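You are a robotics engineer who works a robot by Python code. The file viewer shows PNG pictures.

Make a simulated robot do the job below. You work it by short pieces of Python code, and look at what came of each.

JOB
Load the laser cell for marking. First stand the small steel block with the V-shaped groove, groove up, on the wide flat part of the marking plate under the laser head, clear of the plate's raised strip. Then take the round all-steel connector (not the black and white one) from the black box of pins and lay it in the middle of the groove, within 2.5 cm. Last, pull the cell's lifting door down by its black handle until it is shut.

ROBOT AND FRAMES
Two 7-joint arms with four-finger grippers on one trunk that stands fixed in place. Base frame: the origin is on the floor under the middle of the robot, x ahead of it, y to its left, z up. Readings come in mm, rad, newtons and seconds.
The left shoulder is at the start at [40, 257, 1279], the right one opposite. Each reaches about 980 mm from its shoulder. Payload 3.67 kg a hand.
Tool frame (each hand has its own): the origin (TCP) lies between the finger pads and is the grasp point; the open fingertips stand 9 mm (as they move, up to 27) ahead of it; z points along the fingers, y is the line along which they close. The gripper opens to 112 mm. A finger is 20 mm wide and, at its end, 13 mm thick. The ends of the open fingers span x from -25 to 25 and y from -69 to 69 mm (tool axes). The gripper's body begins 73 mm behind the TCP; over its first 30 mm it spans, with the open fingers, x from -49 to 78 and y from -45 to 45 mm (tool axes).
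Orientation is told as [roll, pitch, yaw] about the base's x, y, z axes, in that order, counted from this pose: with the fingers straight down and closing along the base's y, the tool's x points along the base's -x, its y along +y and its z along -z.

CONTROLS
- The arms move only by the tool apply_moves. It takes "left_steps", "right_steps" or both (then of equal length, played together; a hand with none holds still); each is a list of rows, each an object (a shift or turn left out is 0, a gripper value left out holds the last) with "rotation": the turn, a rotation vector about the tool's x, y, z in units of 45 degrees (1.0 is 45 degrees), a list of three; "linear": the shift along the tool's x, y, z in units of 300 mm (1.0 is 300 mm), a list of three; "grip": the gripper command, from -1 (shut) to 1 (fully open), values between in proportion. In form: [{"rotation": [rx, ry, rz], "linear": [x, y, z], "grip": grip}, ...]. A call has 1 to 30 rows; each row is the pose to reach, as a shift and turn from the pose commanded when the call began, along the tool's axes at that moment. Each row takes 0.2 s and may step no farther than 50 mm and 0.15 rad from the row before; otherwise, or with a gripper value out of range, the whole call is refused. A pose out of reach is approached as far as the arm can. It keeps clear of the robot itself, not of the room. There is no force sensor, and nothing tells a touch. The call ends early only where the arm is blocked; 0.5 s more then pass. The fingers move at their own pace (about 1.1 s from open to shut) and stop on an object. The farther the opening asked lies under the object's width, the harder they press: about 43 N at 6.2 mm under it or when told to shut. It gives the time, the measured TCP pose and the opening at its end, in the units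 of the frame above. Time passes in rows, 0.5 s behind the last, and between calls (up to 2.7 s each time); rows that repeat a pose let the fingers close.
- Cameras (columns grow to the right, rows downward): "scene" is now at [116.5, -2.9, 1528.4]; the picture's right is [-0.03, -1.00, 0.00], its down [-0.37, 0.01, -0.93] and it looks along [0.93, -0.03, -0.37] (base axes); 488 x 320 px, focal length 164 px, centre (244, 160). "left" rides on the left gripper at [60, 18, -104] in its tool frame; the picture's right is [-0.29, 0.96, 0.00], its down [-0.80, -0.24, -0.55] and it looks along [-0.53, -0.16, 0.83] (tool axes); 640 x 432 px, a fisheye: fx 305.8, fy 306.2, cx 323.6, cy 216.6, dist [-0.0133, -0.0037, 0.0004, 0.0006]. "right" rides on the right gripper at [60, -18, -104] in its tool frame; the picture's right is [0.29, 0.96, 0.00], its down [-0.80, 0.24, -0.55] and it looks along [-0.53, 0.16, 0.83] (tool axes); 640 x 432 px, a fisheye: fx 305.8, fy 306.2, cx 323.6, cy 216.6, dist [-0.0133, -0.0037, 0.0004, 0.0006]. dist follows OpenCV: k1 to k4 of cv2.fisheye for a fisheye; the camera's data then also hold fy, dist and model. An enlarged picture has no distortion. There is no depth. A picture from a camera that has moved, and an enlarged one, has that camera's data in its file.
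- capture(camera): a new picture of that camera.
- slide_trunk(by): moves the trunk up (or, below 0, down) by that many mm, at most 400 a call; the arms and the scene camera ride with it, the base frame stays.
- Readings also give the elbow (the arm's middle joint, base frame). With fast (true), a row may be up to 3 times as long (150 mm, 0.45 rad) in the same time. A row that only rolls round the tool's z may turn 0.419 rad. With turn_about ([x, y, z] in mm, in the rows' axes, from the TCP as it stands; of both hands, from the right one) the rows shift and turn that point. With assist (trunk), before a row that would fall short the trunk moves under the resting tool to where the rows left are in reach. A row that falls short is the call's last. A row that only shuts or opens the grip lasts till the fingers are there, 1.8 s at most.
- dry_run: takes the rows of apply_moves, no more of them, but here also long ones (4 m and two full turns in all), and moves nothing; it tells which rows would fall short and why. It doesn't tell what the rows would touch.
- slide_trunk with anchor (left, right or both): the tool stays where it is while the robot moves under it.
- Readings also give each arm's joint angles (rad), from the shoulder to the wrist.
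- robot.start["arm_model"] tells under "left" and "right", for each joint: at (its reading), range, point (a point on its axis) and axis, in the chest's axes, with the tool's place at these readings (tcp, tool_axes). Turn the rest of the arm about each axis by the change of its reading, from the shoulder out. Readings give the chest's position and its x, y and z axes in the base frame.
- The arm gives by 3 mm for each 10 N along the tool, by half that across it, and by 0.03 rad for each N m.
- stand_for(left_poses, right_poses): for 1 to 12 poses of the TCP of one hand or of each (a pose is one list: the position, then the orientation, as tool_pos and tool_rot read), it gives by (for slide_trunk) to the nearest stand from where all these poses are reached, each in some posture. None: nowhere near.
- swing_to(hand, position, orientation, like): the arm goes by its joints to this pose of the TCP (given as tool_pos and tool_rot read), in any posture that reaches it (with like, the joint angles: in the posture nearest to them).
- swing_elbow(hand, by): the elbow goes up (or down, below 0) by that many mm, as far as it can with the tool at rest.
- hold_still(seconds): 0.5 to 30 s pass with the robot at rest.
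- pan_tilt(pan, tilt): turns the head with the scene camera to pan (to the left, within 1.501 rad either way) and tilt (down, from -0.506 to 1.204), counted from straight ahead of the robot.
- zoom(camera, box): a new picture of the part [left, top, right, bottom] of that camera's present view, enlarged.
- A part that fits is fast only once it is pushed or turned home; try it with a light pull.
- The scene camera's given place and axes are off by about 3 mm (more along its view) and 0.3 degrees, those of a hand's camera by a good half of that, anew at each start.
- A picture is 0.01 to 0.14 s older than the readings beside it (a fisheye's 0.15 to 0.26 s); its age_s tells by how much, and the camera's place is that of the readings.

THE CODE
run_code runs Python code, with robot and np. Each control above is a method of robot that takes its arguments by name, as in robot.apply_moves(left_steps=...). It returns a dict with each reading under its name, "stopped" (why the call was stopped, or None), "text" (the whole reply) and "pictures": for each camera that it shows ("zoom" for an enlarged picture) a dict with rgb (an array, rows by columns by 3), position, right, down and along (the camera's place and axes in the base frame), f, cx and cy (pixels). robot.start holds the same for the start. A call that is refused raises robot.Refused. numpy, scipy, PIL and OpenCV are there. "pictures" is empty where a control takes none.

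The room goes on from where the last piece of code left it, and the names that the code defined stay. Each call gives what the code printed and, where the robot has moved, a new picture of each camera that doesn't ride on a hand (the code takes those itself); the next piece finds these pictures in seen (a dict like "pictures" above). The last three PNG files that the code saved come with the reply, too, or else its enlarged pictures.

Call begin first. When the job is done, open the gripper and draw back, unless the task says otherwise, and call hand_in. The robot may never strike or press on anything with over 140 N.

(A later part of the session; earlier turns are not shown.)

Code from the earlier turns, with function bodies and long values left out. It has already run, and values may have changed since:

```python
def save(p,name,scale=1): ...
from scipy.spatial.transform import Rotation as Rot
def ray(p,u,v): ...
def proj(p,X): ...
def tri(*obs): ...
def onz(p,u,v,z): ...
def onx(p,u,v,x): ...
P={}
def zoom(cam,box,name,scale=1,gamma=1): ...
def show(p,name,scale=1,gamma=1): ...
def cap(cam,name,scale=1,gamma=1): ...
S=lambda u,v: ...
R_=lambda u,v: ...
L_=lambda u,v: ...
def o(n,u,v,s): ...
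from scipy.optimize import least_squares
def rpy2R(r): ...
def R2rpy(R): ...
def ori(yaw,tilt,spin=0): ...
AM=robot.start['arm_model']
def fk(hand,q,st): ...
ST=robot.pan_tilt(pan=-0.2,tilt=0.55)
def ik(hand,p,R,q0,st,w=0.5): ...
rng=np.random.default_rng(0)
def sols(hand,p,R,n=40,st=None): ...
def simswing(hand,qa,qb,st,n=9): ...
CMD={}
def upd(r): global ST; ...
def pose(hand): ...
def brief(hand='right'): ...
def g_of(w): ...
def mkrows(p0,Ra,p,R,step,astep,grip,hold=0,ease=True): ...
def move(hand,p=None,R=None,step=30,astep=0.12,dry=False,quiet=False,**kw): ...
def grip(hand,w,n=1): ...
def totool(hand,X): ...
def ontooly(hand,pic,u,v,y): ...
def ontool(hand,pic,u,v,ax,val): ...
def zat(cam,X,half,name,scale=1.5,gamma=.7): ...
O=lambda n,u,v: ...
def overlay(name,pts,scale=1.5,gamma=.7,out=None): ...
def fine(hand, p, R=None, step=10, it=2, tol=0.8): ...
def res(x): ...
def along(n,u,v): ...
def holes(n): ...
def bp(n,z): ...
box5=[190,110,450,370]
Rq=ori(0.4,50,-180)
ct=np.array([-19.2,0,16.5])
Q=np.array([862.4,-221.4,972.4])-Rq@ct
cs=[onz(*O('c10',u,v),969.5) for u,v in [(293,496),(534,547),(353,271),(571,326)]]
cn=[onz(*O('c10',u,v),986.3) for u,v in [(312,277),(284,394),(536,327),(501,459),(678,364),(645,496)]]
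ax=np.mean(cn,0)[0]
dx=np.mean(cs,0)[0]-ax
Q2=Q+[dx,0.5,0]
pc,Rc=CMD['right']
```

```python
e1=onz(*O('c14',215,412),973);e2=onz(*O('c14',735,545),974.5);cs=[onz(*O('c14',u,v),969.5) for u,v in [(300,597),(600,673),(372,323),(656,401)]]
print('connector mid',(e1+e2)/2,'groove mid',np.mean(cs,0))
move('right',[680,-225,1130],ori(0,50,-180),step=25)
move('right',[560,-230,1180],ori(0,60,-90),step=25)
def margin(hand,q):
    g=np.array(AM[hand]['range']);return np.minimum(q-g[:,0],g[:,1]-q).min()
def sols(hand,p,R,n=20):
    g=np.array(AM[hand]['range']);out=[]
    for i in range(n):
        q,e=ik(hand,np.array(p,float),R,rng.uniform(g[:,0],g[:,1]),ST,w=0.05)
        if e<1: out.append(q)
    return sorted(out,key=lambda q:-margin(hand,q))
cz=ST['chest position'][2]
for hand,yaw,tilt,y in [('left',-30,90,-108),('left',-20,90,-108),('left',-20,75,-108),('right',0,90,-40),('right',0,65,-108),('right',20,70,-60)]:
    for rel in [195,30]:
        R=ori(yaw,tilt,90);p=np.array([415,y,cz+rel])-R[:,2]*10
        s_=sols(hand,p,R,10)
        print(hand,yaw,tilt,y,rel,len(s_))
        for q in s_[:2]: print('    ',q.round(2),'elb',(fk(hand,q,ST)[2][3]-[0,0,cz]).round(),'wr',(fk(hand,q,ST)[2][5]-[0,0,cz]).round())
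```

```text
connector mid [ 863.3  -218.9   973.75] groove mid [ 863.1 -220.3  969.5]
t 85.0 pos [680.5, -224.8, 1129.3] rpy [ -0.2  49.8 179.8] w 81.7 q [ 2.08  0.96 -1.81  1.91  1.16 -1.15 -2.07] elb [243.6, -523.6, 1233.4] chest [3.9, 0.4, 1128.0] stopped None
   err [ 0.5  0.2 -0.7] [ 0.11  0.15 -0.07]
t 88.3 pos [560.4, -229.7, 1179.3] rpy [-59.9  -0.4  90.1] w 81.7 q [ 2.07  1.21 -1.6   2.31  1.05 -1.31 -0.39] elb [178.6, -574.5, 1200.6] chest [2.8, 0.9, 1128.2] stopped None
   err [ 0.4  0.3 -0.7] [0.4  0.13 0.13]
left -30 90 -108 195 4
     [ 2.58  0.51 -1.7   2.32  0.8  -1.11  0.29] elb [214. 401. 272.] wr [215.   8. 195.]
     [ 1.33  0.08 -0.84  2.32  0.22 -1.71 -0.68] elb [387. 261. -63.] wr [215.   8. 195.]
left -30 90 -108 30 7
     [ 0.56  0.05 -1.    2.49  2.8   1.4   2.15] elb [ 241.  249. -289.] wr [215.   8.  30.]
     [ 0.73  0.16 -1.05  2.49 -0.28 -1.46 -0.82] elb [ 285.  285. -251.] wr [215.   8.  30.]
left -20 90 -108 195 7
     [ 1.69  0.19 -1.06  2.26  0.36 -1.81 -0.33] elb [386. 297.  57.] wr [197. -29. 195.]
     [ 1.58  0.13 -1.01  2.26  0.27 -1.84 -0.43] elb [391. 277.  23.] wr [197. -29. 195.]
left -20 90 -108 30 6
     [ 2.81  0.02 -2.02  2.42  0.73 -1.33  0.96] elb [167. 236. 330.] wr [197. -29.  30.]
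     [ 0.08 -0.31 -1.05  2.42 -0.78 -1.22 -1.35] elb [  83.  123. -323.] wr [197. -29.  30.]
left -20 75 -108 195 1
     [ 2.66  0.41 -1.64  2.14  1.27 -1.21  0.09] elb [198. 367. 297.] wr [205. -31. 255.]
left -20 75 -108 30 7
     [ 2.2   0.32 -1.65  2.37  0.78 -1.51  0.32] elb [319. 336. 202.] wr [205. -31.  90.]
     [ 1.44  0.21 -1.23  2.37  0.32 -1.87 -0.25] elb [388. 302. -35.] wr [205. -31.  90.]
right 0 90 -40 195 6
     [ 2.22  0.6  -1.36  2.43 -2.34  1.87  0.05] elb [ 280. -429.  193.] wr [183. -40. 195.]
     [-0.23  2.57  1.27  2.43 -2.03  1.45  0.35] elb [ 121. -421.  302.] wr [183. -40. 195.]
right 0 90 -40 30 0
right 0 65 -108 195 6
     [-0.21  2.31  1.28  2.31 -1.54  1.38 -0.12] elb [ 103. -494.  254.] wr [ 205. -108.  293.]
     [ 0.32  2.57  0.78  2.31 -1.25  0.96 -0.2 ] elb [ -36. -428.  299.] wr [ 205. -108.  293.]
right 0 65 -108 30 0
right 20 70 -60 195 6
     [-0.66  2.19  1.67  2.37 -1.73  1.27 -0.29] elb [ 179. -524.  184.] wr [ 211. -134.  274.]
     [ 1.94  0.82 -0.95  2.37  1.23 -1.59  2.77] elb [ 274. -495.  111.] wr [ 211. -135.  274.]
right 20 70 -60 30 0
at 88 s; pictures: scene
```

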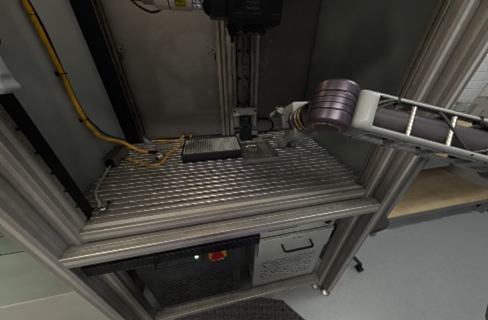

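```python
qn=np.array(ST['right_joint angles'])
def ik2(hand,p,R,q0,st,elbx=None):
    g=np.array(AM[hand]['range']);mid=g.mean(1);half=(g[:,1]-g[:,0])/2
    def f(q):
        a,b,pts=fk(hand,q,st)
        return np.r_[a-p,300*Rot.from_matrix(b.T@R).as_rotvec(),0.3*(q-q0),2*((q-mid)/half)**4,0.05*max(0,pts[3][0]-300)]
    s=least_squares(f,np.clip(q0,g[:,0]+1e-3,g[:,1]-1e-3),bounds=(g[:,0],g[:,1]))
    return s.x,np.linalg.norm(s.fun[:6])
for tilt in [35,45,55]:
  for y in [-108,-70]:
    q=qn.copy()
    for rel in [40,120,195]:
        R=ori(0,tilt,-90);p=np.array([415,y,cz+rel])-R[:,2]*12
        q,e=ik2('right',p,R,q,ST);pts=fk('right',q,ST)[2]
        print(tilt,y,rel,q.round(2),round(e,1),'m',round(margin('right',q),2),'elb',(pts[3]-[0,0,cz]).round(),'wr',(pts[5]-[0,0,cz]).round())
```

```text
35 -108 40 [ 2.34  0.86 -1.58  2.31  1.72 -1.59 -0.12] 0.0 m 0.2 elb [ 223. -501.  177.] wr [ 281. -108.  231.]
35 -108 120 [ 2.44  0.81 -1.53  2.14  1.85 -1.66 -0.23] 0.0 m 0.34 elb [ 210. -488.  205.] wr [ 281. -108.  311.]
35 -108 195 [ 2.53  0.74 -1.52  1.94  1.92 -1.74 -0.33] 0.0 m 0.27 elb [ 199. -469.  233.] wr [ 281. -108.  386.]
35 -70 40 [ 2.35  0.74 -1.58  2.26  1.73 -1.57 -0.05] 0.0 m 0.25 elb [ 241. -467.  198.] wr [281. -70. 231.]
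35 -70 120 [ 2.45  0.7  -1.54  2.09  1.85 -1.65 -0.17] 0.0 m 0.36 elb [ 225. -457.  224.] wr [281. -70. 311.]
35 -70 195 [ 2.53  0.64 -1.52  1.9   1.93 -1.72 -0.28] 0.0 m 0.28 elb [ 211. -440.  249.] wr [281. -70. 386.]
45 -108 40 [ 2.34  0.88 -1.57  2.42  1.56 -1.57 -0.03] 0.0 m 0.09 elb [ 219. -506.  173.] wr [ 250. -108.  205.]
45 -108 120 [ 2.43  0.84 -1.5   2.25  1.69 -1.64 -0.15] 0.0 m 0.26 elb [ 206. -497.  198.] wr [ 250. -108.  285.]
45 -108 195 [ 2.51  0.78 -1.47  2.07  1.77 -1.7  -0.27] 0.0 m 0.3 elb [ 197. -481.  223.] wr [ 250. -108.  360.]
45 -70 40 [ 2.36  0.75 -1.58  2.37  1.56 -1.56  0.05] 0.0 m 0.15 elb [ 238. -471.  199.] wr [250. -70. 205.]
45 -70 120 [ 2.44  0.72 -1.51  2.2   1.69 -1.63 -0.09] 0.0 m 0.31 elb [ 221. -464.  220.] wr [250. -70. 285.]
45 -70 195 [ 2.52  0.68 -1.48  2.02  1.77 -1.69 -0.21] 0.0 m 0.32 elb [ 208. -451.  242.] wr [250. -70. 360.]
55 -108 40 [ 2.34  0.88 -1.58  2.51  1.38 -1.58  0.06] 3.6 m 0.0 elb [ 218. -506.  174.] wr [ 226. -106.  177.]
55 -108 120 [ 2.42  0.87 -1.48  2.37  1.52 -1.62 -0.08] 0.0 m 0.15 elb [ 204. -503.  192.] wr [ 224. -108.  254.]
55 -108 195 [ 2.49  0.82 -1.43  2.19  1.61 -1.68 -0.2 ] 0.0 m 0.32 elb [ 195. -491.  213.] wr [ 224. -108.  329.]
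55 -70 40 [ 2.37  0.74 -1.61  2.46  1.38 -1.57  0.15] 0.0 m 0.05 elb [ 236. -470.  201.] wr [224. -70. 174.]
55 -70 120 [ 2.44  0.74 -1.51  2.31  1.53 -1.62 -0.  ] 0.0 m 0.2 elb [ 219. -469.  218.] wr [224. -70. 254.]
55 -70 195 [ 2.51  0.71 -1.45  2.14  1.61 -1.67 -0.14] 0.0 m 0.34 elb [ 207. -459.  235.] wr [224. -70. 329.]
at 88 s; pictures: none, as the robot has not moved
```

```python
grip('right',50)
move('right',[430,-170,1200],ori(0,35,-90),dry=True)
ok=move('right',[430,-170,1200],ori(0,35,-90),step=25)
if ok:
    move('right',[340,-130,1330],ori(0,30,-90),dry=True)
    ok=move('right',[340,-130,1330],ori(0,30,-90),step=25)
upd(robot.pan_tilt(pan=-0.2,tilt=0.1))
cap('right','r13',1.5,.7)
```

```text
width 49.5 [559.8, -232.5, 1180.9] None
every row is in reach
t 90.7 pos [429.0, -171.3, 1201.8] rpy [-35.1  -0.3  90. ] w 49.5 q [ 2.24  1.03 -1.46  2.29  1.7  -1.67 -0.3 ] elb [202.4, -538.8, 1262.8] chest [2.4, -0.7, 1128.2] stopped None
   err [-1.  -1.3  1.8] [ 0.29 -0.12 -0.05]
every row is in reach
t 93.1 pos [339.4, -131.7, 1330.5] rpy [-30.2  -0.6  90. ] w 49.5 q [ 2.51  0.82 -1.36  2.03  2.07 -1.87 -0.24] elb [192.0, -489.9, 1345.6] chest [2.2, -0.7, 1127.7] stopped None
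   err [-0.6 -1.7  0.5] [ 0.57 -0.2  -0.05]
at 94 s; pictures: scene, r13.png
```

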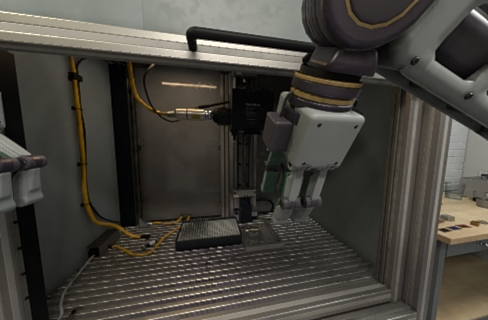

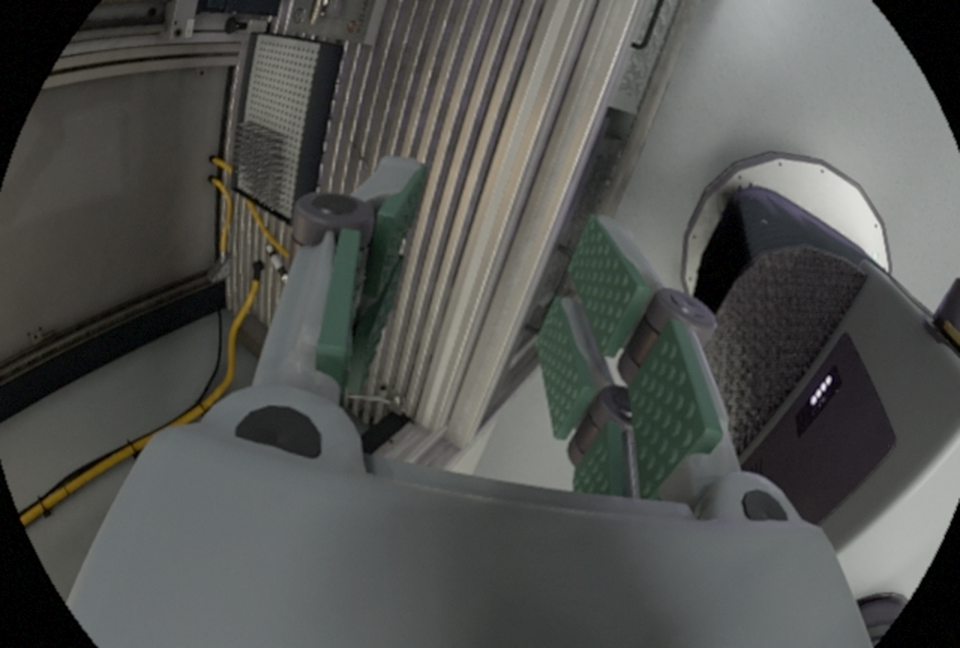

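```python
def slide(by,hand='right'):
    z0=pose(hand)[0]
    upd(robot.slide_trunk(by=by));brief(hand);print(ST['trunk travel left (down, up)'],ST['left_tool_pos'])
    CMD['right']=None;CMD['left']=None
slide(150)
cap('scene','s5',2.5,.7)
slide(100)
cap('scene','s6',2.5,.7)
cap('right','r14',1.5,.7)
```

```text
t 96.7 pos [340.8, -132.5, 1478.5] rpy [-30.2  -0.6  89.8] w 49.5 q [ 2.51  0.82 -1.37  2.03  2.07 -1.87 -0.24] elb [189.9, -492.1, 1497.2] chest [3.9, 1.2, 1278.4] stopped None
[-399.0, 114.0] [332.7, 257.9, 1490.7]
t 98.5 pos [340.7, -131.3, 1578.6] rpy [-30.   -0.5  90. ] w 49.5 q [ 2.51  0.82 -1.37  2.04  2.08 -1.87 -0.24] elb [190.6, -492.4, 1596.9] chest [3.9, -0.7, 1378.1] stopped None
[-499.0, 14.0] [333.6, 255.8, 1591.8]
at 98 s; pictures: scene, s5.png, s6.png, r14.png
```

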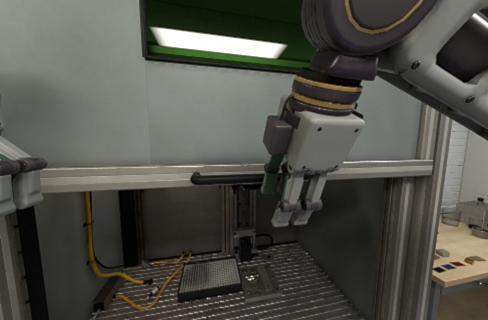

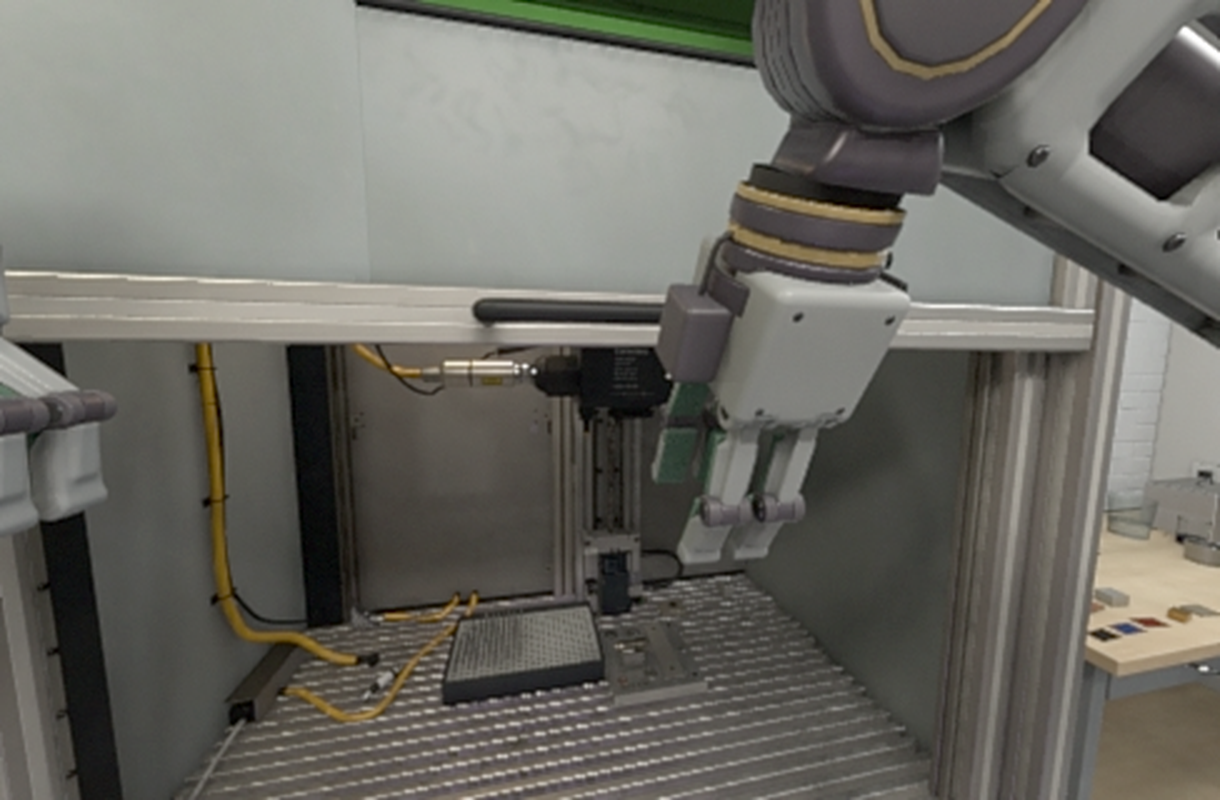

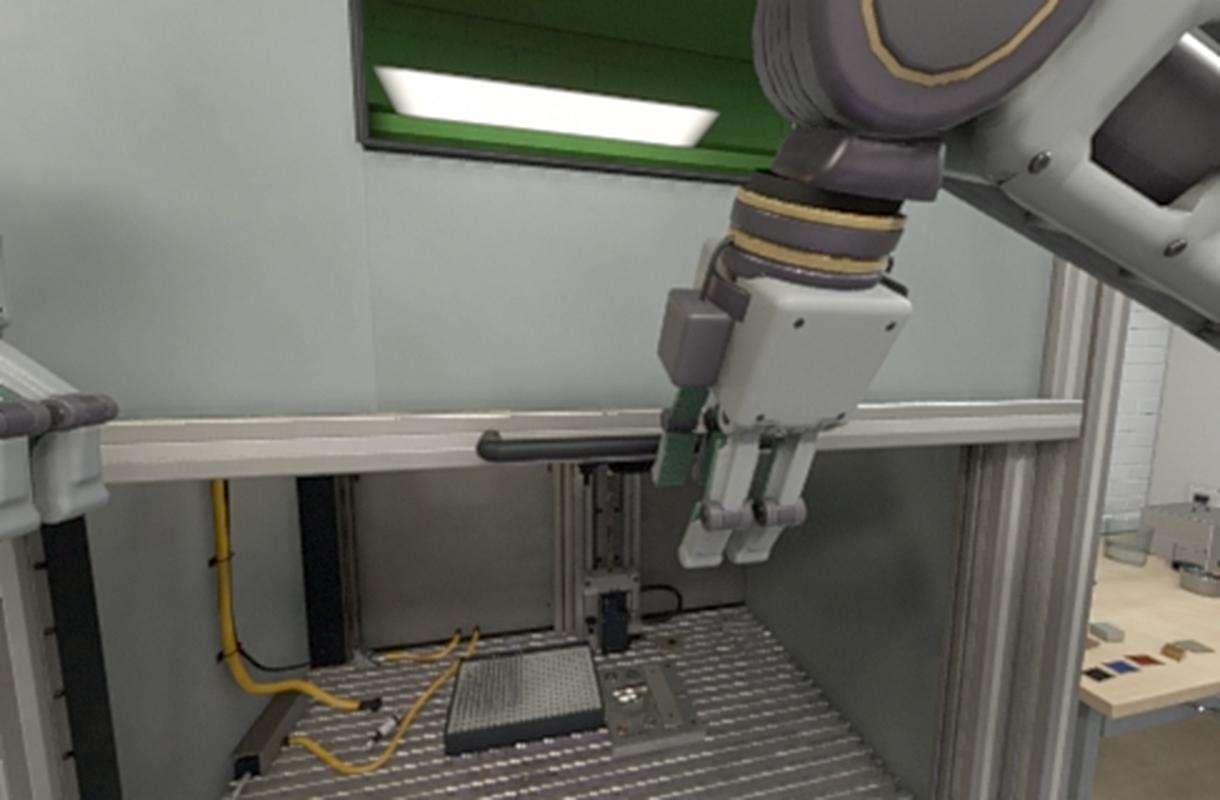

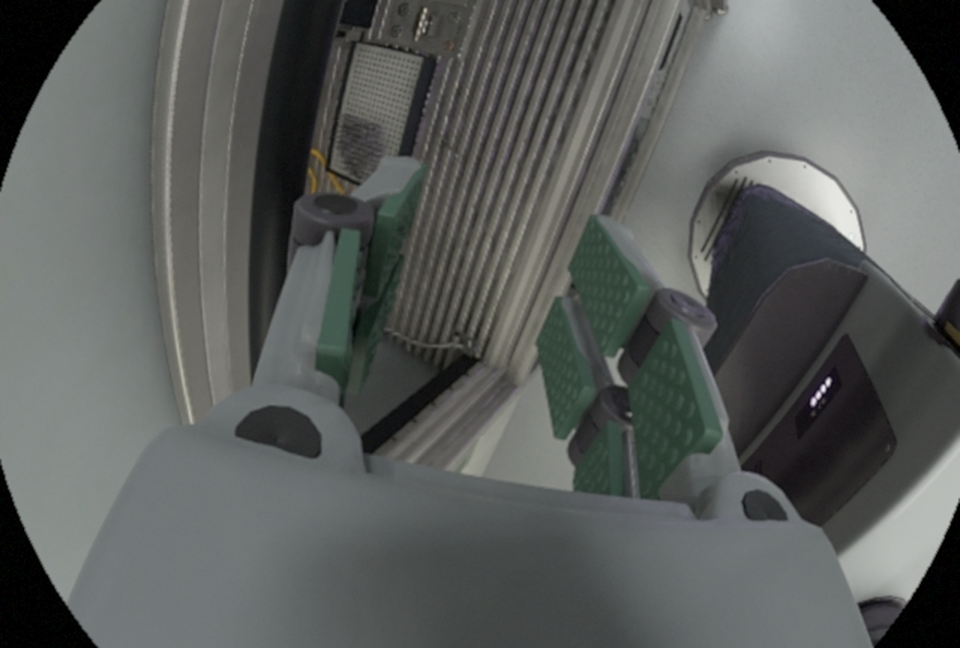

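```python
zoom('scene',[180,150,280,210],'h1',2,.7)
zoom('right',[70,0,290,220],'h2',1.5,.7)
move('right',[362,-110,1650],ori(0,40,-90),dry=True)
move('right',[345,-120,1640],ori(0,35,-90),step=20,quiet=True)
move('right',[362,-110,1650],ori(0,40,-90),step=15)
zoom('right',[170,0,420,250],'h3',1.5,.7)
```

```text
every row is in reach
t 100.7 pos [362.3, -109.7, 1652.1] rpy [-39.8   0.3  90.1] w 49.5 q [ 2.57  0.7  -1.35  1.87  1.93 -1.89 -0.32] elb [188.2, -459.1, 1627.1] chest [4.2, -0.3, 1377.8] stopped None
   err [0.3 0.3 2.1] [-0.29  0.24  0.07]
at 101 s; pictures: scene, h1.png, h2.png, h3.png
```

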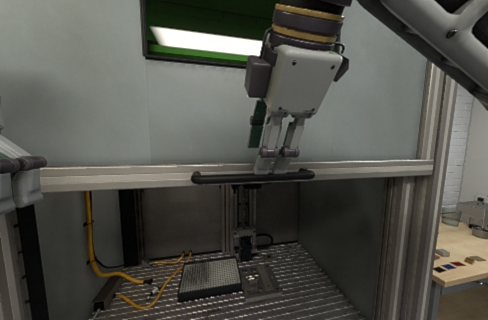

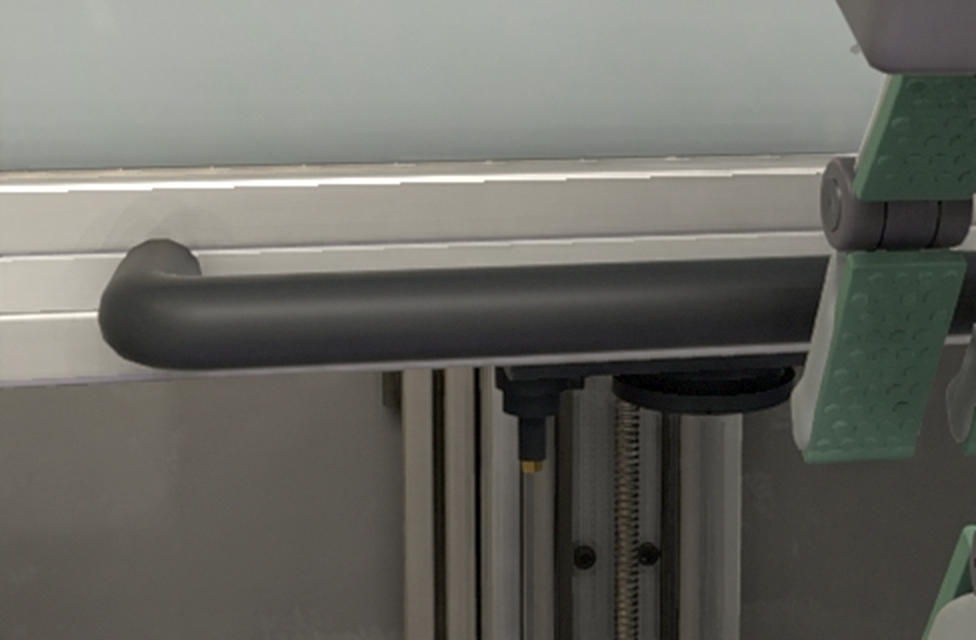

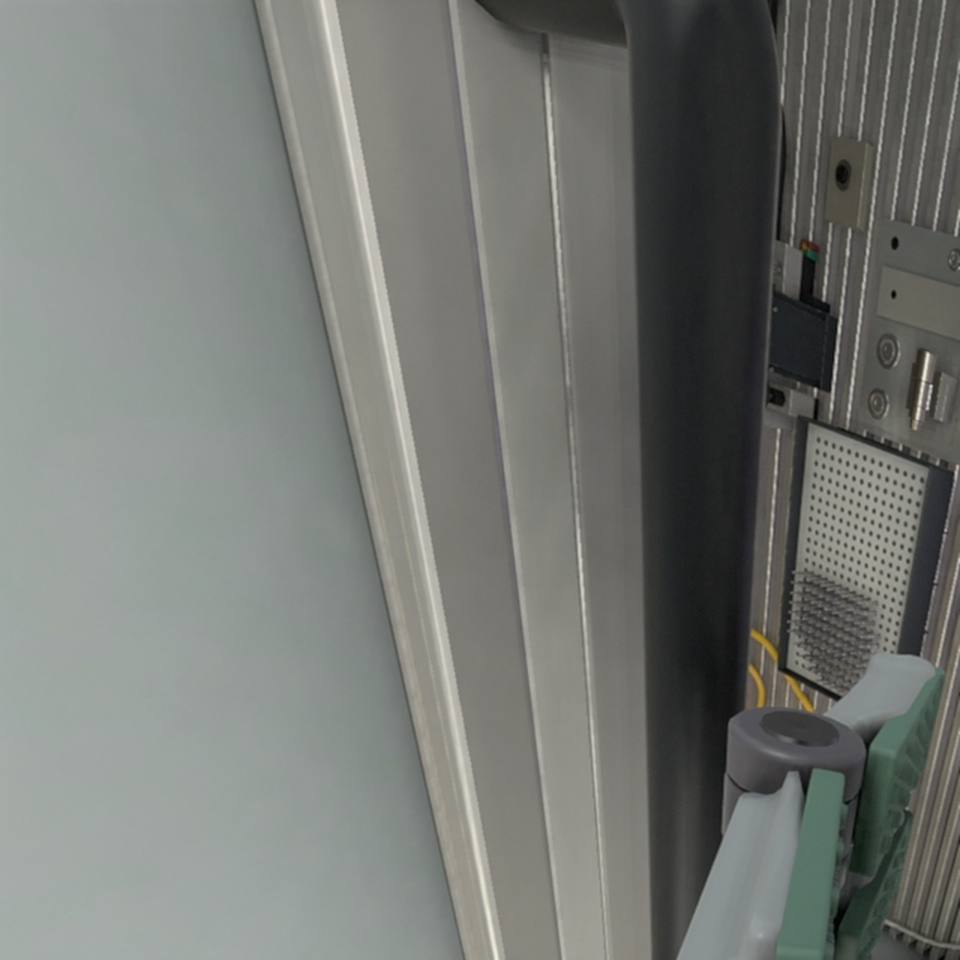

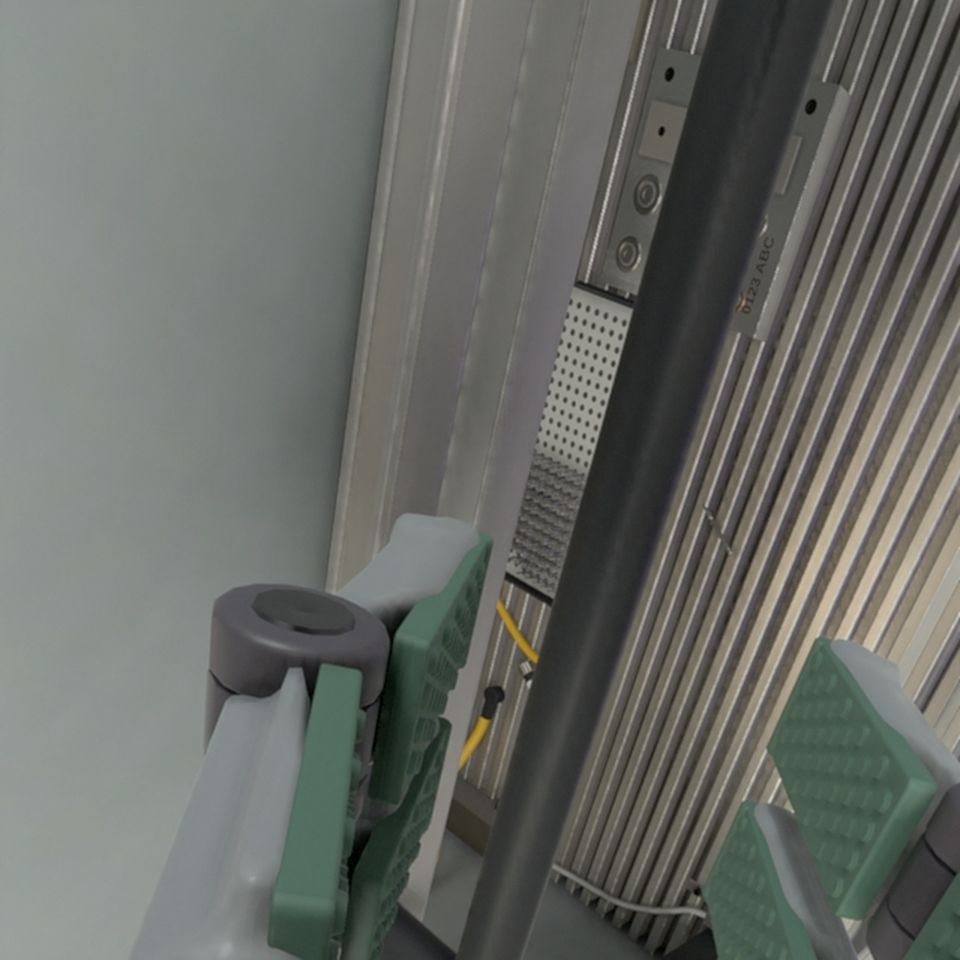

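```python
def xz_line(n,u,v,s):
    o_,r_=ray(P[n],u/s,v/s);d=np.array([r_[0],r_[2]]);d/=np.linalg.norm(d);return np.array([o_[0],o_[2]]),np.array([-d[1],d[0]])
bar=[('h2',632,150,1.5),('h2',645,600,1.5),('h2',777,150,1.5),('h2',752,600,1.5),('h3',718,0,1.5),('h3',552,600,1.5),('h3',832,0,1.5),('h3',637,600,1.5),
('h1',300,274,2),('h1',800,256,2),('h1',300,365,2),('h1',800,341,2),('sz4',400,247,2),('sz4',400,297,2),('sz1',450,135,2),('sz1',450,199,2)]
for sel in [bar[:8],bar]:
    f=lambda x:[abs((x[:2]-xz_line(*b)[0])@xz_line(*b)[1])-x[2] for b in sel]
    s=least_squares(f,[417,1586,8]);print(s.x.round(1),np.round(s.fun,1))
def edge(l):
    f=lambda x:[(x-xz_line(*b)[0])@xz_line(*b)[1] for b in l];s=least_squares(f,[450,1590]);return s.x.round(1),np.round(s.fun,1)
print('slot upper',edge([('h2',468,130,1.5),('h2',530,700,1.5),('h3',517,100,1.5),('h3',445,480,1.5),('h1',500,245,2),('sz4',500,313,2)]))
print('slot lower',edge([('h2',552,130,1.5),('h2',592,700,1.5),('h3',560,100,1.5),('h3',487,480,1.5),('h1',50,314,2),('sz4',500,344,2)]))
print('bottom edge',edge([('h3',630,50,1.5),('h3',520,520,1.5),('h1',50,381,2),('sz4',500,380,2)]))
```

```text
[ 424.7 1581.4    9.2] [ 0.2  0.1  0.2  0.1 -0.5  0.1 -0.1 -0.2]
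[ 419.2 1587.     8.6] [-0.6 -0.6  1.3  1.2  1.1  1.7 -1.2 -1.2 -0.6 -0.8  0.6  0.7  1.  -2.1
 -0.4 -0.1]
slot upper (array([ 465.5, 1592.7]), array([ 1. , -0.2, -0.8, -0.9,  1.8, -1.3]))
slot lower (array([ 465.1, 1580.4]), array([ 1.3,  1. , -2. , -0.5,  0.8, -1.1]))
bottom edge (array([ 464.6, 1566.6]), array([-0.6, -0.3,  1.4, -0.8]))
at 101 s; pictures: none, as the robot has not moved
```

```python
Rh=ori(0,40,-90);HB=np.array([420.,-100,1586]);Hh=HB-Rh[:,2]*10
grip('right',38)
move('right',Hh-Rh[:,2]*28,Rh,step=10)
zoom('right',[220,60,460,300],'h4',1.5,.7)
zat('scene',HB,45,'h5',2)
```

```text
width 37.4 [361.8, -109.7, 1652.0] None
t 102.7 pos [395.4, -100.2, 1616.8] rpy [-39.8   0.4  90.1] w 37.4 q [ 2.52  0.7  -1.41  1.92  1.87 -1.81 -0.3 ] elb [204.1, -458.0, 1617.9] chest [4.7, 0.3, 1378.5] stopped None
   err [-0.2 -0.2  1.7] [-0.4   0.24  0.07]
at 103 s; pictures: scene, h4.png, h5.png
```

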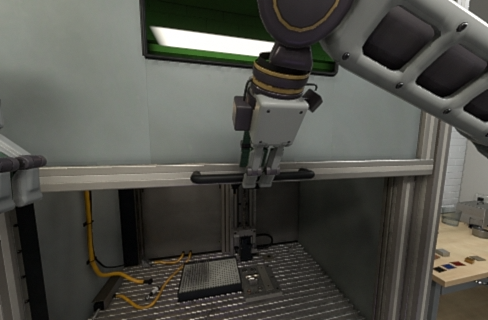

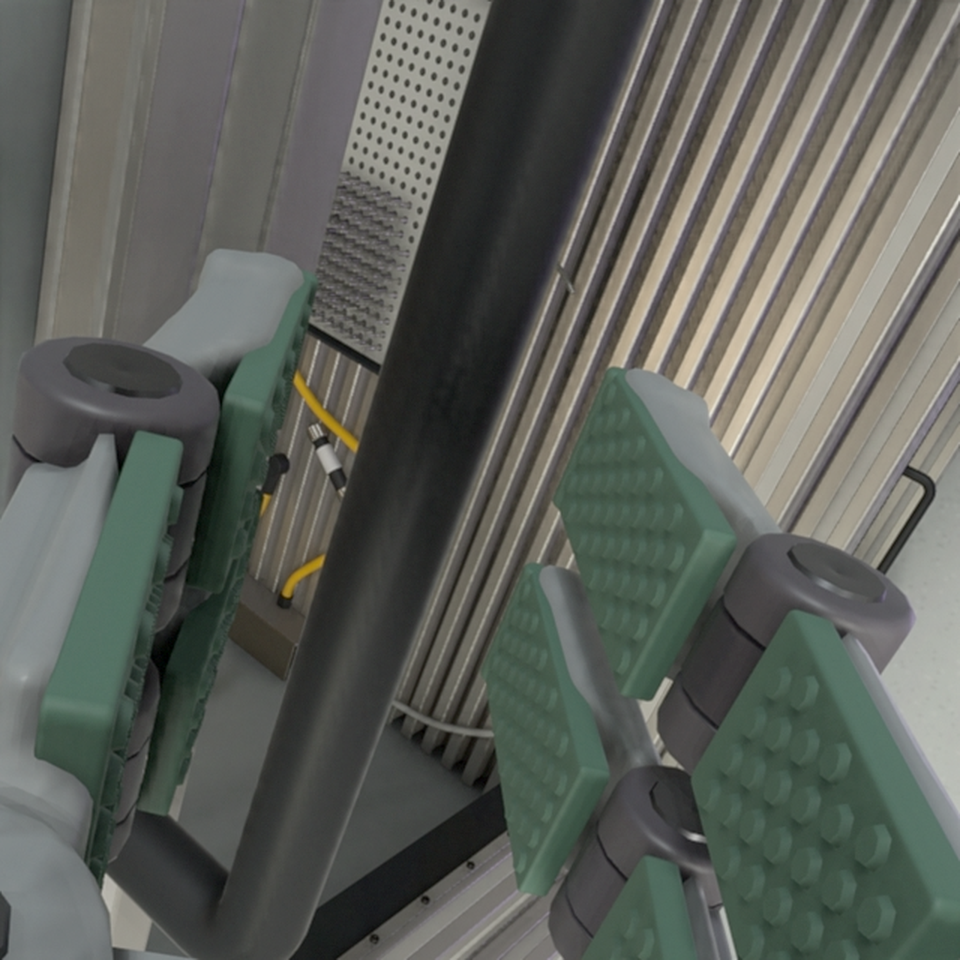

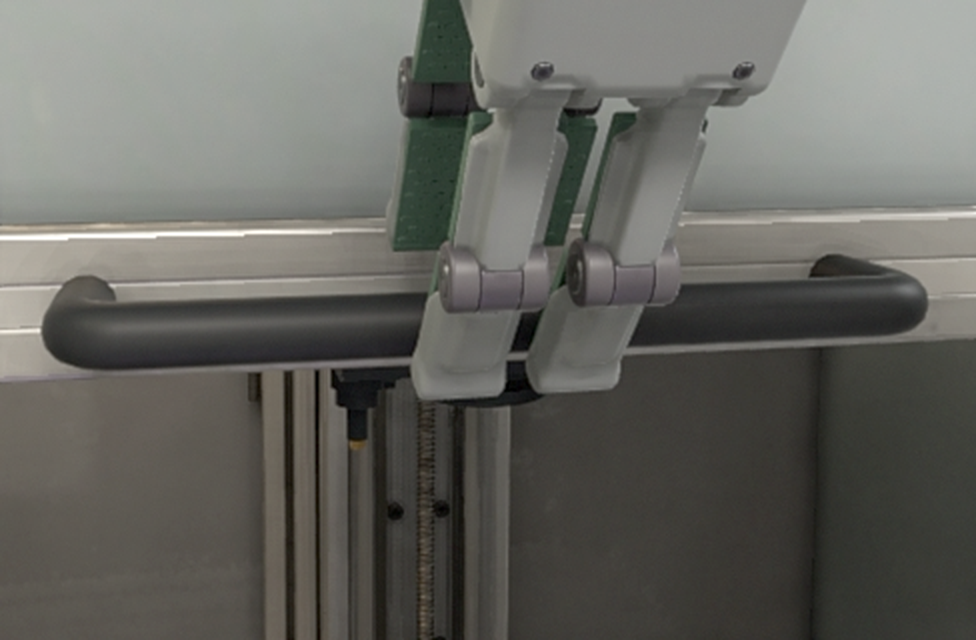

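```python
b4=[('h4',490,0,1.5),('h4',380,372,1.5),('h4',287,690,1.5),('h4',652,0,1.5),('h4',512,372,1.5),('h4',398,690,1.5)]
for sel in [bar[:8]+b4,bar+b4]:
    f=lambda x:[abs((x[:2]-xz_line(*b)[0])@xz_line(*b)[1])-x[2] for b in sel]
    s=least_squares(f,[417,1586,8]);print(s.x.round(1),np.round(s.fun,1),'in tool',totool('right',[s.x[0],-100,s.x[1]]).round(1))
HB=np.array([421.,-100,1585.5]);Hh=HB-Rh[:,2]*10+[0,0,-1]
move('right',Hh,Rh,step=6)
zoom('right',[220,60,460,300],'h6',1.5,.7)
zat('scene',HB,45,'h7',2)
```

```text
[ 418.1 1587.1    8.8] [-0.3 -0.3  0.5  0.4  1.7  2.3 -2.2 -2.2 -0.9 -1.1 -1.4  1.1  0.9  1.5] in tool [-0.4  1.6 37.4]
[ 418.  1587.     8.6] [-0.  -0.1  0.6  0.5  1.9  2.5 -2.1 -2.2 -0.5 -0.7  0.3  0.4  0.4 -1.6
 -0.7  0.1 -0.7 -0.8 -1.1  1.2  0.9  1.5] in tool [-0.4  1.7 37.3]
t 104.2 pos [413.8, -99.7, 1593.7] rpy [-39.8   0.4  90.1] w 37.4 q [ 2.48  0.72 -1.43  1.96  1.83 -1.78 -0.3 ] elb [212.7, -461.8, 1605.1] chest [4.8, 0.3, 1378.5] stopped None
   err [-0.8  0.3  1.5] [-0.4   0.24  0.07]
at 104 s; pictures: scene, h6.png, h7.png
```

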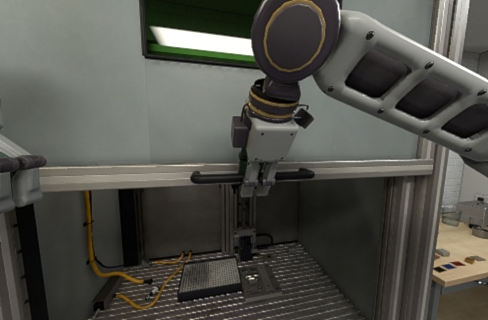

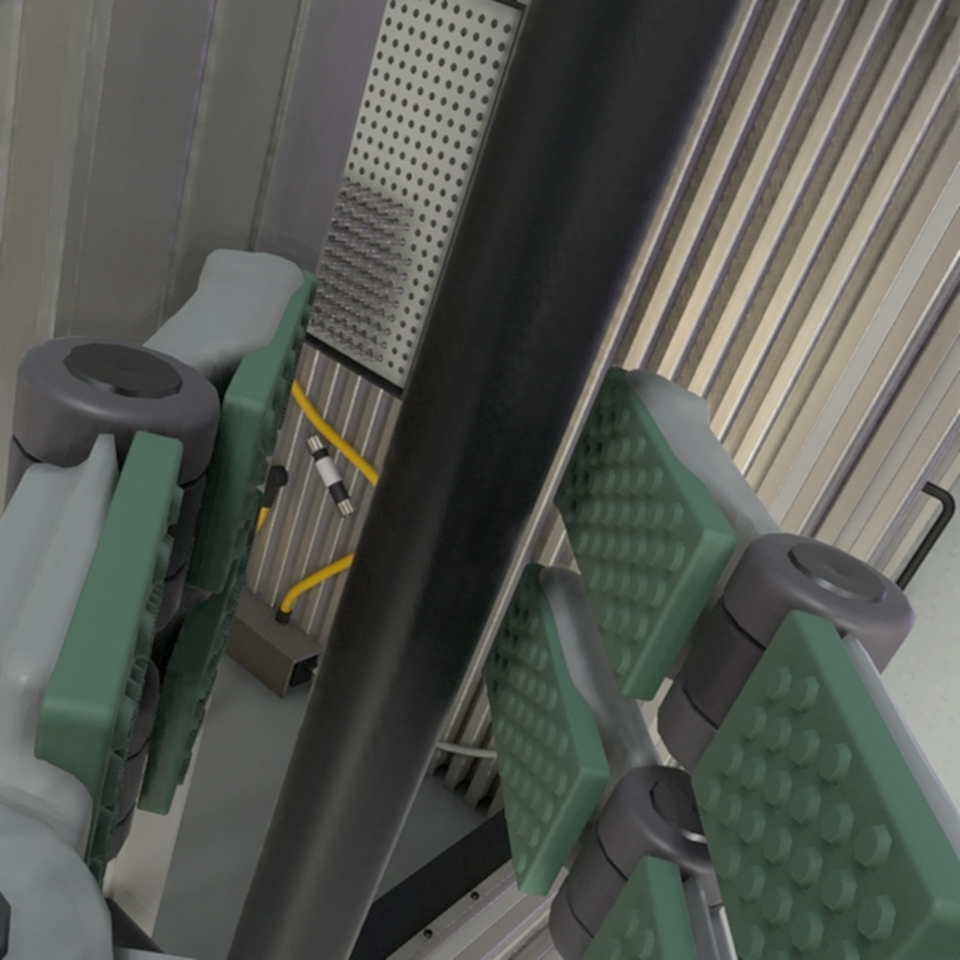

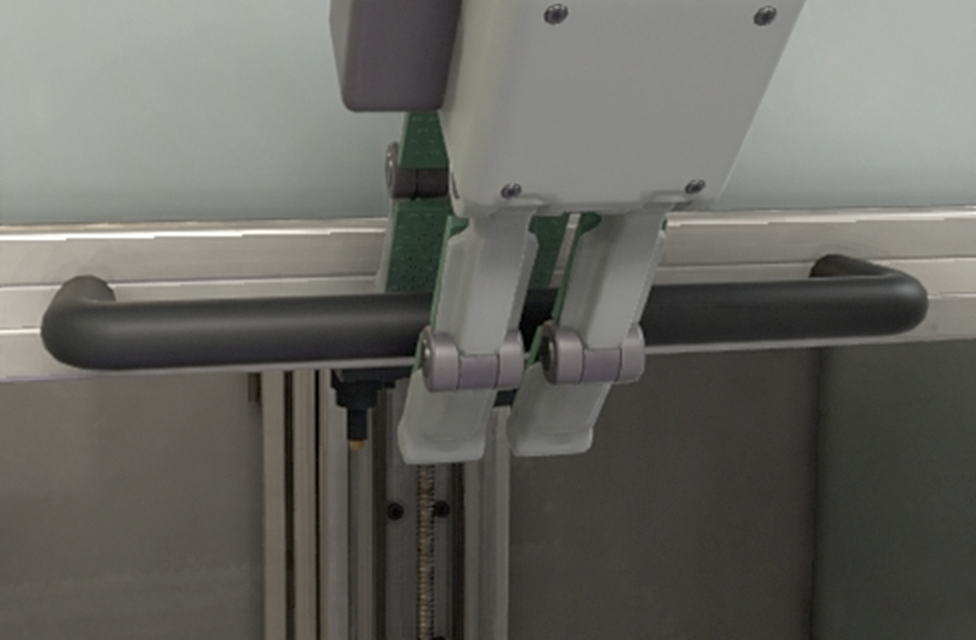

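```python
pc,Rc=CMD['right']
move('right',pc+[-1,0,-0.5],step=6,quiet=True)
grip('right',24);grip('right',0,2);brief()
zoom('right',[220,60,460,300],'h8',1.5,.7)
pc,Rc=CMD['right']
move('right',pc+[0,0,-150],dry=True)
move('right',pc+[0,0,-25],step=5)
zoom('right',[220,60,460,300],'h9',1.5,.7)
zat('scene',HB,45,'h7',2)
```

```text
width 23.9 [412.2, -100.4, 1593.4] None
width 17.3 [412.7, -100.4, 1593.9] None
t 106.0 pos [412.7, -100.4, 1593.9] rpy [-39.5  -0.1  90. ] w 17.3 q [ 2.48  0.72 -1.42  1.96  1.83 -1.77 -0.3 ] elb [211.8, -465.1, 1603.8] chest [4.4, 0.2, 1378.5] stopped None
every row is in reach
t 107.6 pos [413.0, -99.2, 1573.0] rpy [-39.8  -0.2  90. ] w 17.3 q [ 2.46  0.74 -1.44  2.02  1.82 -1.74 -0.27] elb [211.9, -468.3, 1598.1] chest [3.8, 0.8, 1378.4] stopped None
   err [-0.6  0.8  6.3] [0.17 0.24 0.01]
at 108 s; pictures: scene, h8.png, h9.png, h7.png
```

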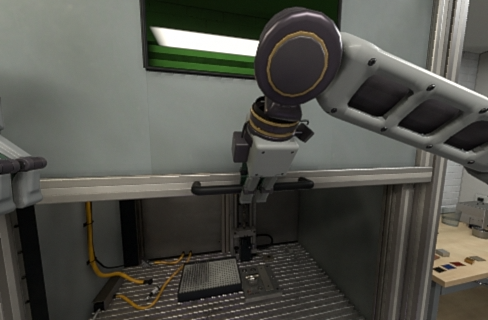

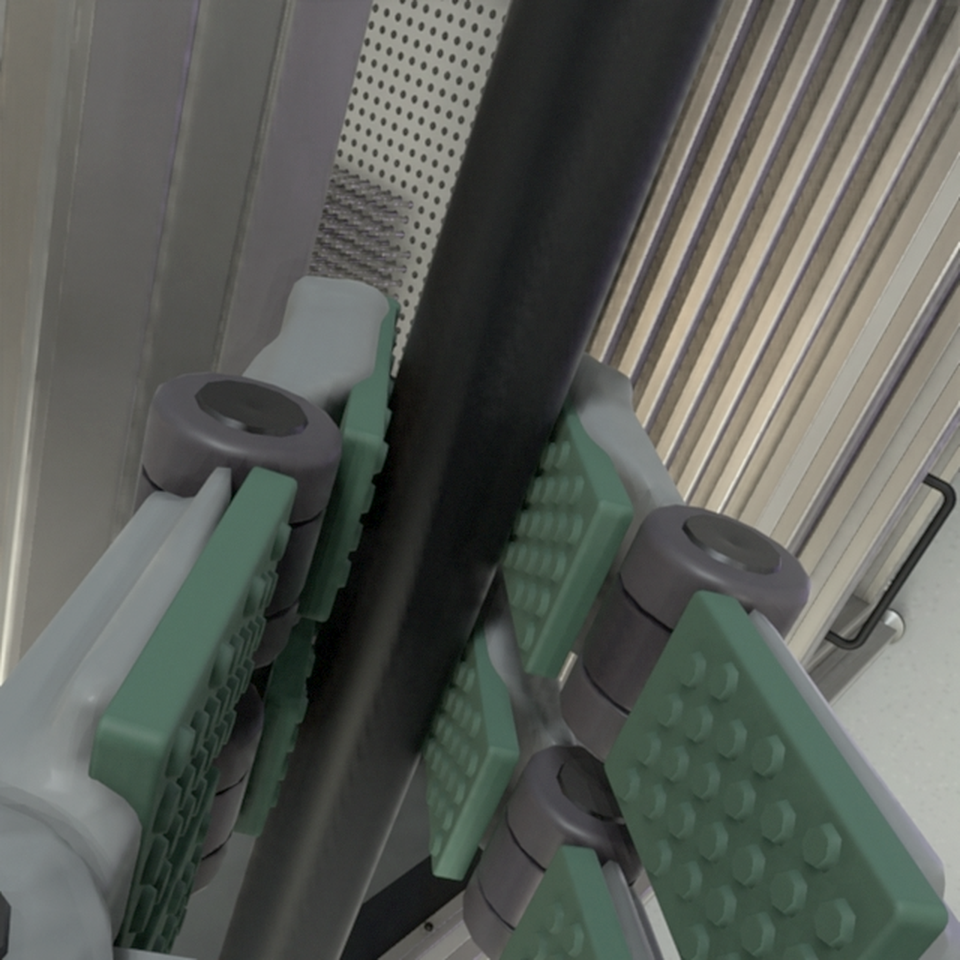

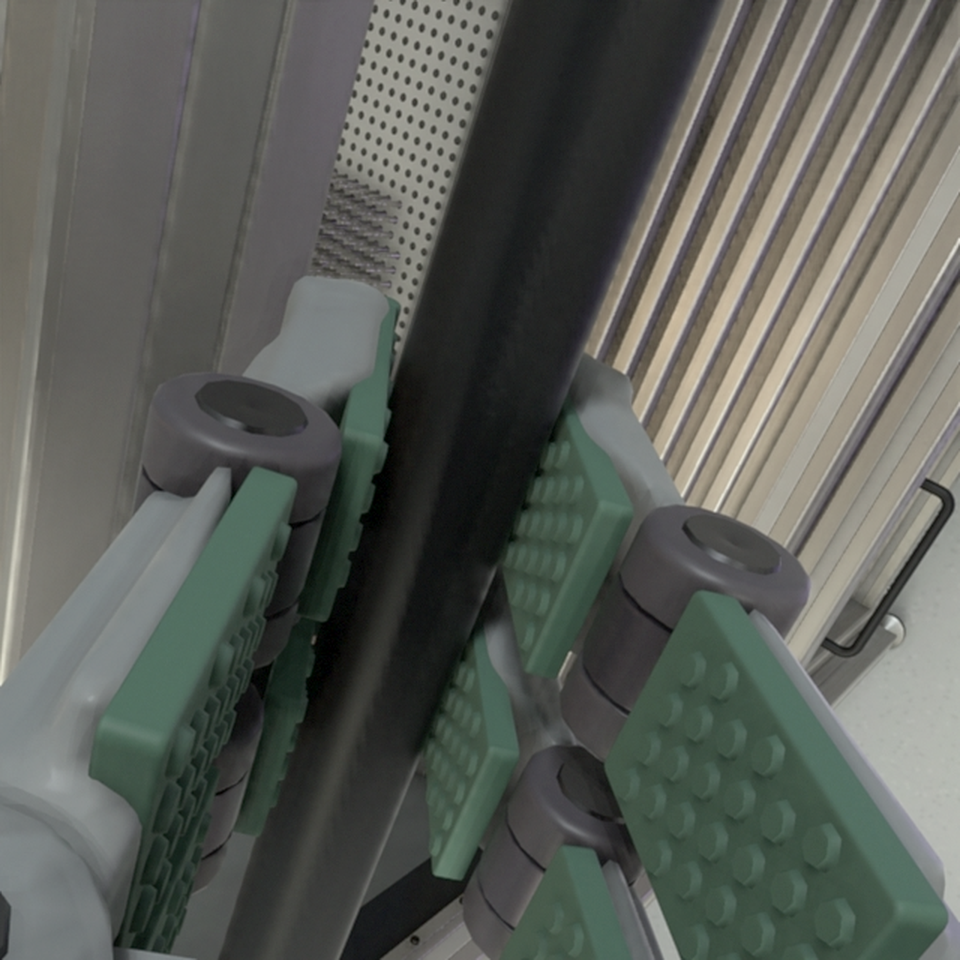

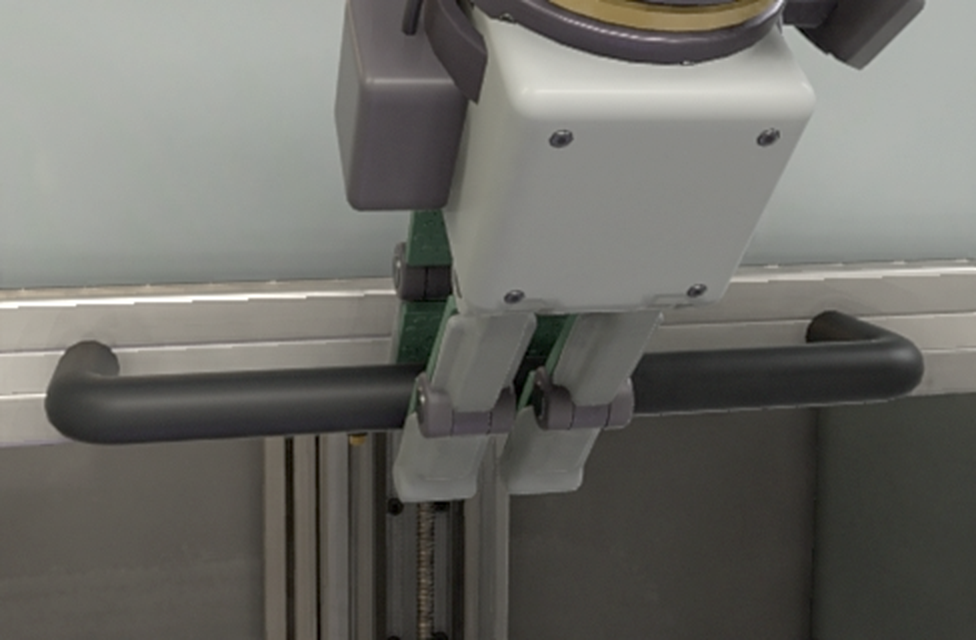

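```python
def slide2(by):
    c=CMD['right'];upd(robot.slide_trunk(by=by));CMD['right']=(c[0]+[0,0,by],c[1]);brief();print('   err',(pose('right')[0]-CMD['right'][0]).round(1),ST['trunk travel left (down, up)'])
    return ST['stopped'] is None and abs((pose('right')[0]-CMD['right'][0])[2])<14 and 15<ST['right_grip_width']<20
ok=slide2(-80)
if ok: ok=slide2(-150)
upd(robot.pan_tilt(pan=-0.15,tilt=0.5))
zoom('right',[220,60,460,300],'h9',1.5,.7)
cap('scene','s7',2.5,.7)
```

```text
t 109.2 pos [412.5, -100.4, 1490.3] rpy [-40.   -0.1  90. ] w 17.3 q [ 2.46  0.75 -1.44  2.03  1.81 -1.74 -0.26] elb [211.1, -475.1, 1521.3] chest [2.9, 1.0, 1299.0] stopped None
   err [-1.1 -0.4  3.6] [-419.0, 94.0]
t 111.5 pos [413.5, -101.1, 1341.1] rpy [-40.   -0.1  90. ] w 17.3 q [ 2.46  0.75 -1.44  2.02  1.81 -1.74 -0.26] elb [212.2, -474.6, 1369.2] chest [3.1, -0.7, 1147.9] stopped None
   err [-0.1 -1.1  4.4] [-269.0, 244.0]
at 113 s; pictures: scene, h9.png, s7.png
```

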